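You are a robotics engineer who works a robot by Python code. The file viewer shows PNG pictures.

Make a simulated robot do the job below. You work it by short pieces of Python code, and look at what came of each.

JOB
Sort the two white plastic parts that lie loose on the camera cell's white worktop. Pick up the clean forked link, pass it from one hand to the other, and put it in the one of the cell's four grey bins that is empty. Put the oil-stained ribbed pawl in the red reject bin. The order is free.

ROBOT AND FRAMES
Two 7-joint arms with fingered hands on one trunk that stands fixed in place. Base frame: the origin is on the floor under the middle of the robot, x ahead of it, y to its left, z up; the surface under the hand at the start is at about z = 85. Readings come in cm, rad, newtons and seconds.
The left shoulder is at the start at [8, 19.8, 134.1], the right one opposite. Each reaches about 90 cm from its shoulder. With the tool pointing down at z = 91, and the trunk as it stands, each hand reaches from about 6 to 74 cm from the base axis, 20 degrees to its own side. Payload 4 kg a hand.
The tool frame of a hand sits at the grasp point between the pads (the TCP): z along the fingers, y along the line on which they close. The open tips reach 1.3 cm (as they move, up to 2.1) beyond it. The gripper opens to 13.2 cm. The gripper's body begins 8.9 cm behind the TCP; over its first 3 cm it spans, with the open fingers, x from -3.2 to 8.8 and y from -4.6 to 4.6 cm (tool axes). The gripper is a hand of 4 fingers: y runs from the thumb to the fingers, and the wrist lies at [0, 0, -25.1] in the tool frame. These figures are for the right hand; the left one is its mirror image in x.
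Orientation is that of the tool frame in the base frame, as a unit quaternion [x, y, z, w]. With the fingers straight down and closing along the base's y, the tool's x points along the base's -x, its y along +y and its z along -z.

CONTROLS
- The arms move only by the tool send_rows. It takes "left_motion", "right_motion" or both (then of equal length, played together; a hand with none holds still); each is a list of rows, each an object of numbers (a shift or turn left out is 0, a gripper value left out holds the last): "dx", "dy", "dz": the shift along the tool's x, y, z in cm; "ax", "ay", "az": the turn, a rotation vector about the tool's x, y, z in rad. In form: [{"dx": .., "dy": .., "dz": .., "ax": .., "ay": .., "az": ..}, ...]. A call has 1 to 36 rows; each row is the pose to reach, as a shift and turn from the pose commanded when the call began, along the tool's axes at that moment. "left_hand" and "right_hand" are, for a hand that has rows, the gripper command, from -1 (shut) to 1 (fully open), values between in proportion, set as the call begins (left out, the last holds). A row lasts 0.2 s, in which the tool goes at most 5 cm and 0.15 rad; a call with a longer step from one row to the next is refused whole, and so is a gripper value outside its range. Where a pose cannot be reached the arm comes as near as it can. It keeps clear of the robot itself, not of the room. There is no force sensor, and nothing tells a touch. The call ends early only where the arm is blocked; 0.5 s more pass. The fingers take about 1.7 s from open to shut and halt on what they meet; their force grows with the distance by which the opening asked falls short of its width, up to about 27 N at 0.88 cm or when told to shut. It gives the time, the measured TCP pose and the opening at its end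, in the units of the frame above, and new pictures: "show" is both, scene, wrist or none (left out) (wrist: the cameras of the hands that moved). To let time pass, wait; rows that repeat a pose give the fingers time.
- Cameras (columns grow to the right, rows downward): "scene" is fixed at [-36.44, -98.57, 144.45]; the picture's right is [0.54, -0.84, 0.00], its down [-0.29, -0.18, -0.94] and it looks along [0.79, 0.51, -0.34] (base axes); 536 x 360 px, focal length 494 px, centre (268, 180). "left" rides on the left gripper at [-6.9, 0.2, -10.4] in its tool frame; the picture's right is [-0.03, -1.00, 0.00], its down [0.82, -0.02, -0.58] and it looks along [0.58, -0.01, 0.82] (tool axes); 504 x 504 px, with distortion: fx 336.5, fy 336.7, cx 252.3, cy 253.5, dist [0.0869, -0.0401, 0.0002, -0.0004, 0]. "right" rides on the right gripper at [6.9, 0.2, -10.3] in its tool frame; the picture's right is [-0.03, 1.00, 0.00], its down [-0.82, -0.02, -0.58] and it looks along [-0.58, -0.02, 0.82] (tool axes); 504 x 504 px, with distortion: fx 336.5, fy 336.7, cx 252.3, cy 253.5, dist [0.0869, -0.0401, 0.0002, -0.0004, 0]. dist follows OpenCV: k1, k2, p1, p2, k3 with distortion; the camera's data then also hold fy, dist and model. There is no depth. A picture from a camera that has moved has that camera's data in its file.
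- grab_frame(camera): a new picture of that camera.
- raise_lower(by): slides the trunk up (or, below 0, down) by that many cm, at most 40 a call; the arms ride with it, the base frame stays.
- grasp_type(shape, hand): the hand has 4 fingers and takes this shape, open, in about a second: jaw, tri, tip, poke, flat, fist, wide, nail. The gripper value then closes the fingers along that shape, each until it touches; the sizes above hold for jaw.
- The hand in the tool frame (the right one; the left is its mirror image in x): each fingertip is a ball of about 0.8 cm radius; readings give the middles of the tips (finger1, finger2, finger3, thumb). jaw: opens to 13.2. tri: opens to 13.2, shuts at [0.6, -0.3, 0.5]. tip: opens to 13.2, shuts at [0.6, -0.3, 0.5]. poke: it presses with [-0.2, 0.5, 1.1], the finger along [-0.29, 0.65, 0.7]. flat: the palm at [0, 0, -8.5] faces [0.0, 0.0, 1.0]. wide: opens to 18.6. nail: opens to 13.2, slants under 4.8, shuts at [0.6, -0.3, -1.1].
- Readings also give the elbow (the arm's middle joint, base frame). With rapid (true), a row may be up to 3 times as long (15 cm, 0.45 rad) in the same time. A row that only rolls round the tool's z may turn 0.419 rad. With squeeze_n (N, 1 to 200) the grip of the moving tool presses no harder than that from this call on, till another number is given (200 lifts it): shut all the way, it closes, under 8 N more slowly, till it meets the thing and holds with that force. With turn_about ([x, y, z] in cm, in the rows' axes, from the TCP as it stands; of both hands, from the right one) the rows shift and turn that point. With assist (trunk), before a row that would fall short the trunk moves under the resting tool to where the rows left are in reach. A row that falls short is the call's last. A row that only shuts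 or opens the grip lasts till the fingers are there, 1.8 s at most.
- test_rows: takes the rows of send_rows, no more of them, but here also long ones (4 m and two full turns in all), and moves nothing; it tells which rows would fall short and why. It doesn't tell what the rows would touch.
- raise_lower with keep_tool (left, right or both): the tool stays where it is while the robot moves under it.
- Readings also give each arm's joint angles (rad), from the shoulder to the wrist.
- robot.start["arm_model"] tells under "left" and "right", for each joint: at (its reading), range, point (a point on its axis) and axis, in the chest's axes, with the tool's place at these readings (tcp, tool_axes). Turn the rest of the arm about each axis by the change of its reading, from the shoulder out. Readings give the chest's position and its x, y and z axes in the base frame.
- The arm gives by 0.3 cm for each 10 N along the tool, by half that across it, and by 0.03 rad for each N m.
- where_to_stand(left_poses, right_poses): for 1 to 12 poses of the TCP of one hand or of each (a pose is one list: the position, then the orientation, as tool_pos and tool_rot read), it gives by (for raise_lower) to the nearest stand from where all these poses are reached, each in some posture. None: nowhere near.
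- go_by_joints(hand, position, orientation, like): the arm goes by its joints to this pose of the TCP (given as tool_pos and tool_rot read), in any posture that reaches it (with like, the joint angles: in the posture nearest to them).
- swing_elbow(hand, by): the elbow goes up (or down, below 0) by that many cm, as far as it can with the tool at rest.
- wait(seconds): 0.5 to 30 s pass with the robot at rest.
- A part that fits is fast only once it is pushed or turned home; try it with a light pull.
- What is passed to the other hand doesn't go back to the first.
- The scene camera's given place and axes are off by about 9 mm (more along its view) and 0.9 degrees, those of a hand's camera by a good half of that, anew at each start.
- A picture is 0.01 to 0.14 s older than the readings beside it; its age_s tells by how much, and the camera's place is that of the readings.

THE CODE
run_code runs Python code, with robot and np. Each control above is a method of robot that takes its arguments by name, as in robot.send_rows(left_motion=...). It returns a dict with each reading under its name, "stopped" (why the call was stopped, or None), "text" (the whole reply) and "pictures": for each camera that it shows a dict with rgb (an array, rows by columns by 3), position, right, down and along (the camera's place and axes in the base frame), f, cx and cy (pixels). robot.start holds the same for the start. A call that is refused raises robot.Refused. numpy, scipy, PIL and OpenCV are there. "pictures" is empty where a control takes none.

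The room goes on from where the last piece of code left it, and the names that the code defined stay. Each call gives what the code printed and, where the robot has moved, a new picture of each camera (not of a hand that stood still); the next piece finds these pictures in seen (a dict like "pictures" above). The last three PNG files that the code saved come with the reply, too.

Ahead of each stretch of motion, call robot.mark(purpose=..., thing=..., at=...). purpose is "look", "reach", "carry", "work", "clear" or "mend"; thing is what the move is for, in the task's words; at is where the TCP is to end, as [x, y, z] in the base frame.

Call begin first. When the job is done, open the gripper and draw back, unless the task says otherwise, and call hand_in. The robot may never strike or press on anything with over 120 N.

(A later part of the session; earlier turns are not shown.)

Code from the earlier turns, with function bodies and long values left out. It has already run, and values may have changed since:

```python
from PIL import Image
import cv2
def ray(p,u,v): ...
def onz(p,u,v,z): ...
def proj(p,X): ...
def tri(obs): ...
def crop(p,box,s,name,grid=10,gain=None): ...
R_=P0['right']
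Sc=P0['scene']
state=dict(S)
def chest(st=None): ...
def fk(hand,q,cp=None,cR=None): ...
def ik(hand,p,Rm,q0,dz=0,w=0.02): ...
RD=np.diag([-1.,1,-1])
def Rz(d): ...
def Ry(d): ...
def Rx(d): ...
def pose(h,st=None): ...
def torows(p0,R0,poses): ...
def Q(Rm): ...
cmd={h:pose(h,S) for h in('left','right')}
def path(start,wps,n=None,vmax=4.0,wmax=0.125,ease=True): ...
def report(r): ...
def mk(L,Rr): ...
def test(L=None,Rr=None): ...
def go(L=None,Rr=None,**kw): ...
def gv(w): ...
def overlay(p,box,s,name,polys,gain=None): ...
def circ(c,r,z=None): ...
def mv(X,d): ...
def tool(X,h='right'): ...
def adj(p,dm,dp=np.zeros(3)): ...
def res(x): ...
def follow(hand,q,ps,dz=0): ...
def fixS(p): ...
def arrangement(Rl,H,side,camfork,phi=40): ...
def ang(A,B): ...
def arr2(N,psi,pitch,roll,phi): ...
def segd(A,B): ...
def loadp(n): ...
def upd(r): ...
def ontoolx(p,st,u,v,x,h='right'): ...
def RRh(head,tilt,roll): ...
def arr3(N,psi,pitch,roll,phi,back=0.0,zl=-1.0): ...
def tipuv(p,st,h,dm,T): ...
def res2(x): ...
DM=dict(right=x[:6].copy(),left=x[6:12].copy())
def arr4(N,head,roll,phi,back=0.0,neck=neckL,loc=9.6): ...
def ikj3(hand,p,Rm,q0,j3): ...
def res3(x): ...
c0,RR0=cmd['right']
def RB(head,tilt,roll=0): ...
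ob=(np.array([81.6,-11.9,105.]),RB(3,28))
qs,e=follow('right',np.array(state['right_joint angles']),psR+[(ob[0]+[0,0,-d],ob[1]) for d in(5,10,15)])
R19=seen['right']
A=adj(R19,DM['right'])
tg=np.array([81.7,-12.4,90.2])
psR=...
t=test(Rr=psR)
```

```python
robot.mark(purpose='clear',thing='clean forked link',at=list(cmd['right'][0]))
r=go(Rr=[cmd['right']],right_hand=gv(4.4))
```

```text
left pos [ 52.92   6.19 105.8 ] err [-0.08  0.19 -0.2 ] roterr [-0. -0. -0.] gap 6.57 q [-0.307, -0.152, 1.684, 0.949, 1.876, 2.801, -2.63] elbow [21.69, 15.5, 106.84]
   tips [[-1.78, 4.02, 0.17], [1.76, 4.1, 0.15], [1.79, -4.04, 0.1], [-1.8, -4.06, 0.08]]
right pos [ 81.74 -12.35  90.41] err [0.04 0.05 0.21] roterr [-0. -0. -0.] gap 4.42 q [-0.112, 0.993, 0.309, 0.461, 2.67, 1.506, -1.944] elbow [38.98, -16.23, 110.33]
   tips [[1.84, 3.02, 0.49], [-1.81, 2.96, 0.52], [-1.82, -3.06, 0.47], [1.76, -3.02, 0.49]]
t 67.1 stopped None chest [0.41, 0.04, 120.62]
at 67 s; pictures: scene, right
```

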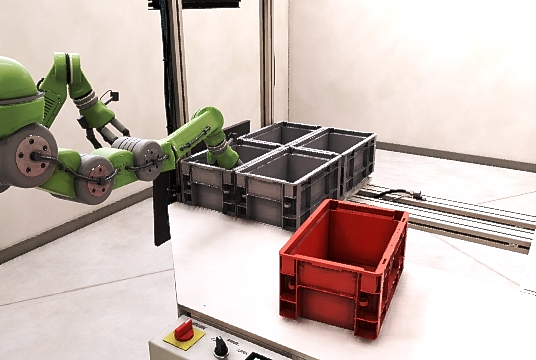

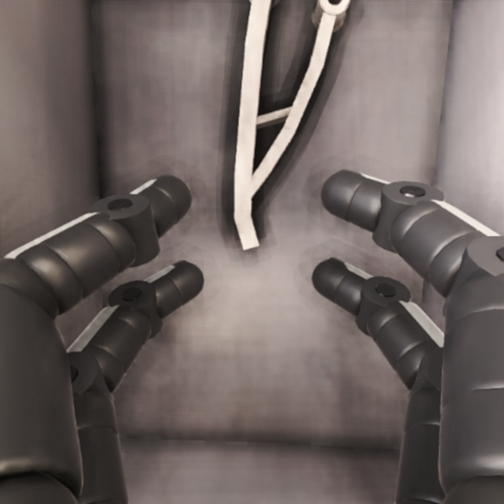

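```python
c0,RR0=cmd['right']
end=(np.array([74,-14,113.]),RB(3,40))
psR=path(cmd['right'],[(c0+[-0.3,0,8],RR0),(np.array([79.5,-12.7,106.]),RB(3,32)),end],vmax=3.8)
qs,e=follow('right',np.array(state['right_joint angles']),psR);print(len(psR),e,qs[-1])
t=test(Rr=psR)
if t.startswith('every'):
    robot.mark(purpose='clear',thing='clean forked link',at=list(end[0]))
    r=go(Rr=psR,right_hand=0.0)
Sf=robot.grab_frame(camera='scene')['pictures']['scene']
a=Image.fromarray(np.vstack([Sc['rgb'][100:360,140:430],Sf['rgb'][100:360,140:430]]));a.resize((a.width*3,a.height*3),Image.LANCZOS).save('a.png')
def shift(box):
    f=lambda p:cv2.cvtColor(p['rgb'][box[1]:box[3],box[0]:box[2]],cv2.COLOR_RGB2GRAY).astype(np.float32)
    return cv2.phaseCorrelate(f(Sc),f(Sf))
print('red',shift((272,190,416,345)),'grey',shift((180,160,300,205)),'far',shift((275,118,380,190)))
```

```text
8 9.013182649890795e-06 [-0.09  0.66  1.01  0.72  2.41  2.08 -2.25]
every row is in reach
right fingertips at the last pose, as now bent (base frame): [[75.8, -16.8, 113.9], [73.0, -17.0, 111.6], [72.7, -11.0, 111.6], [75.5, -10.9, 113.9]]
left pos [ 52.93   6.18 105.79] err [-0.07  0.18 -0.21] roterr [-0.  0. -0.] gap 6.57 q [-0.307, -0.148, 1.681, 0.948, 1.878, 2.801, -2.63] elbow [21.42, 15.19, 106.82]
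   tips [[-1.78, 4.02, 0.17], [1.76, 4.1, 0.15], [1.79, -4.04, 0.1], [-1.8, -4.06, 0.08]]
right pos [ 73.8  -13.87 113.12] err [-0.2   0.13  0.12] roterr [ 0. -0. -0.] gap 6.48 q [-0.103, 0.637, 1.028, 0.744, 2.384, 2.11, -2.26] elbow [34.37, -17.17, 112.17]
   tips [[1.85, 4.07, 0.53], [-1.84, 3.96, 0.5], [-1.84, -4.08, 0.5], [1.85, -4.11, 0.49]]
t 69.3 stopped None chest [0.39, 0.04, 120.62]
red ((-0.015008127664401627, -0.014717831709162965), 0.9866437095243277) grey ((0.04252186356954013, 0.5713516790651347), 0.9801917010324973) far ((-0.008776842891457193, 0.014147134640957404), 0.9994760262377468)
at 69 s; pictures: scene, right, a.png
```

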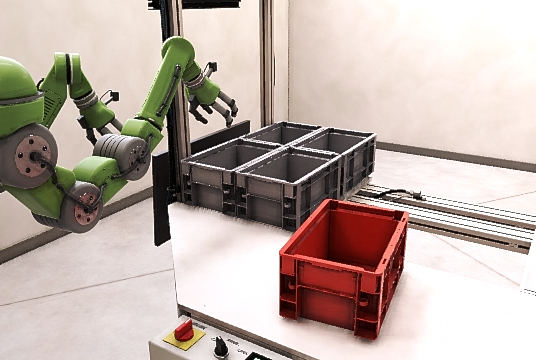

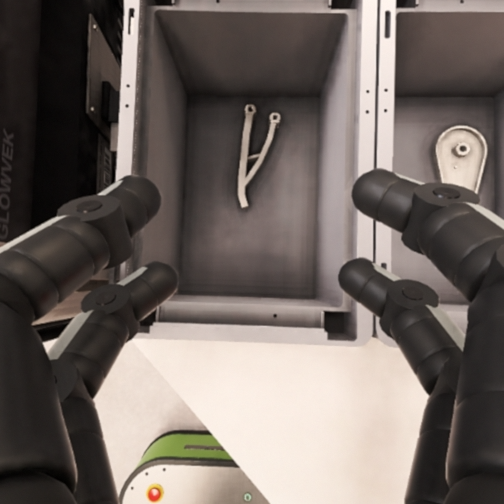

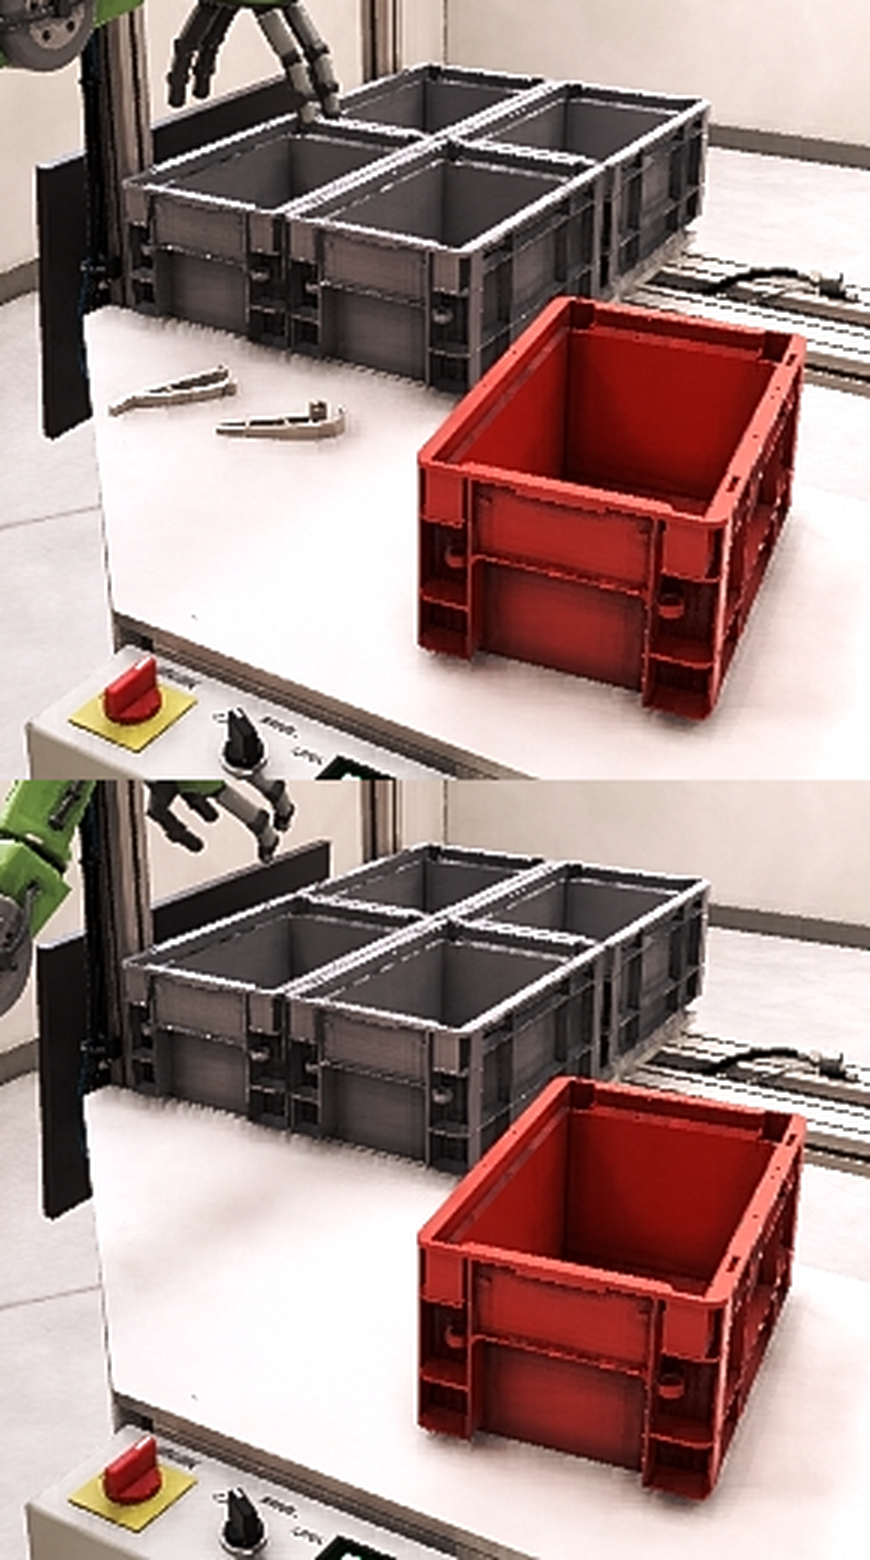

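Request:
hand_in()

```text
Handed in.
```

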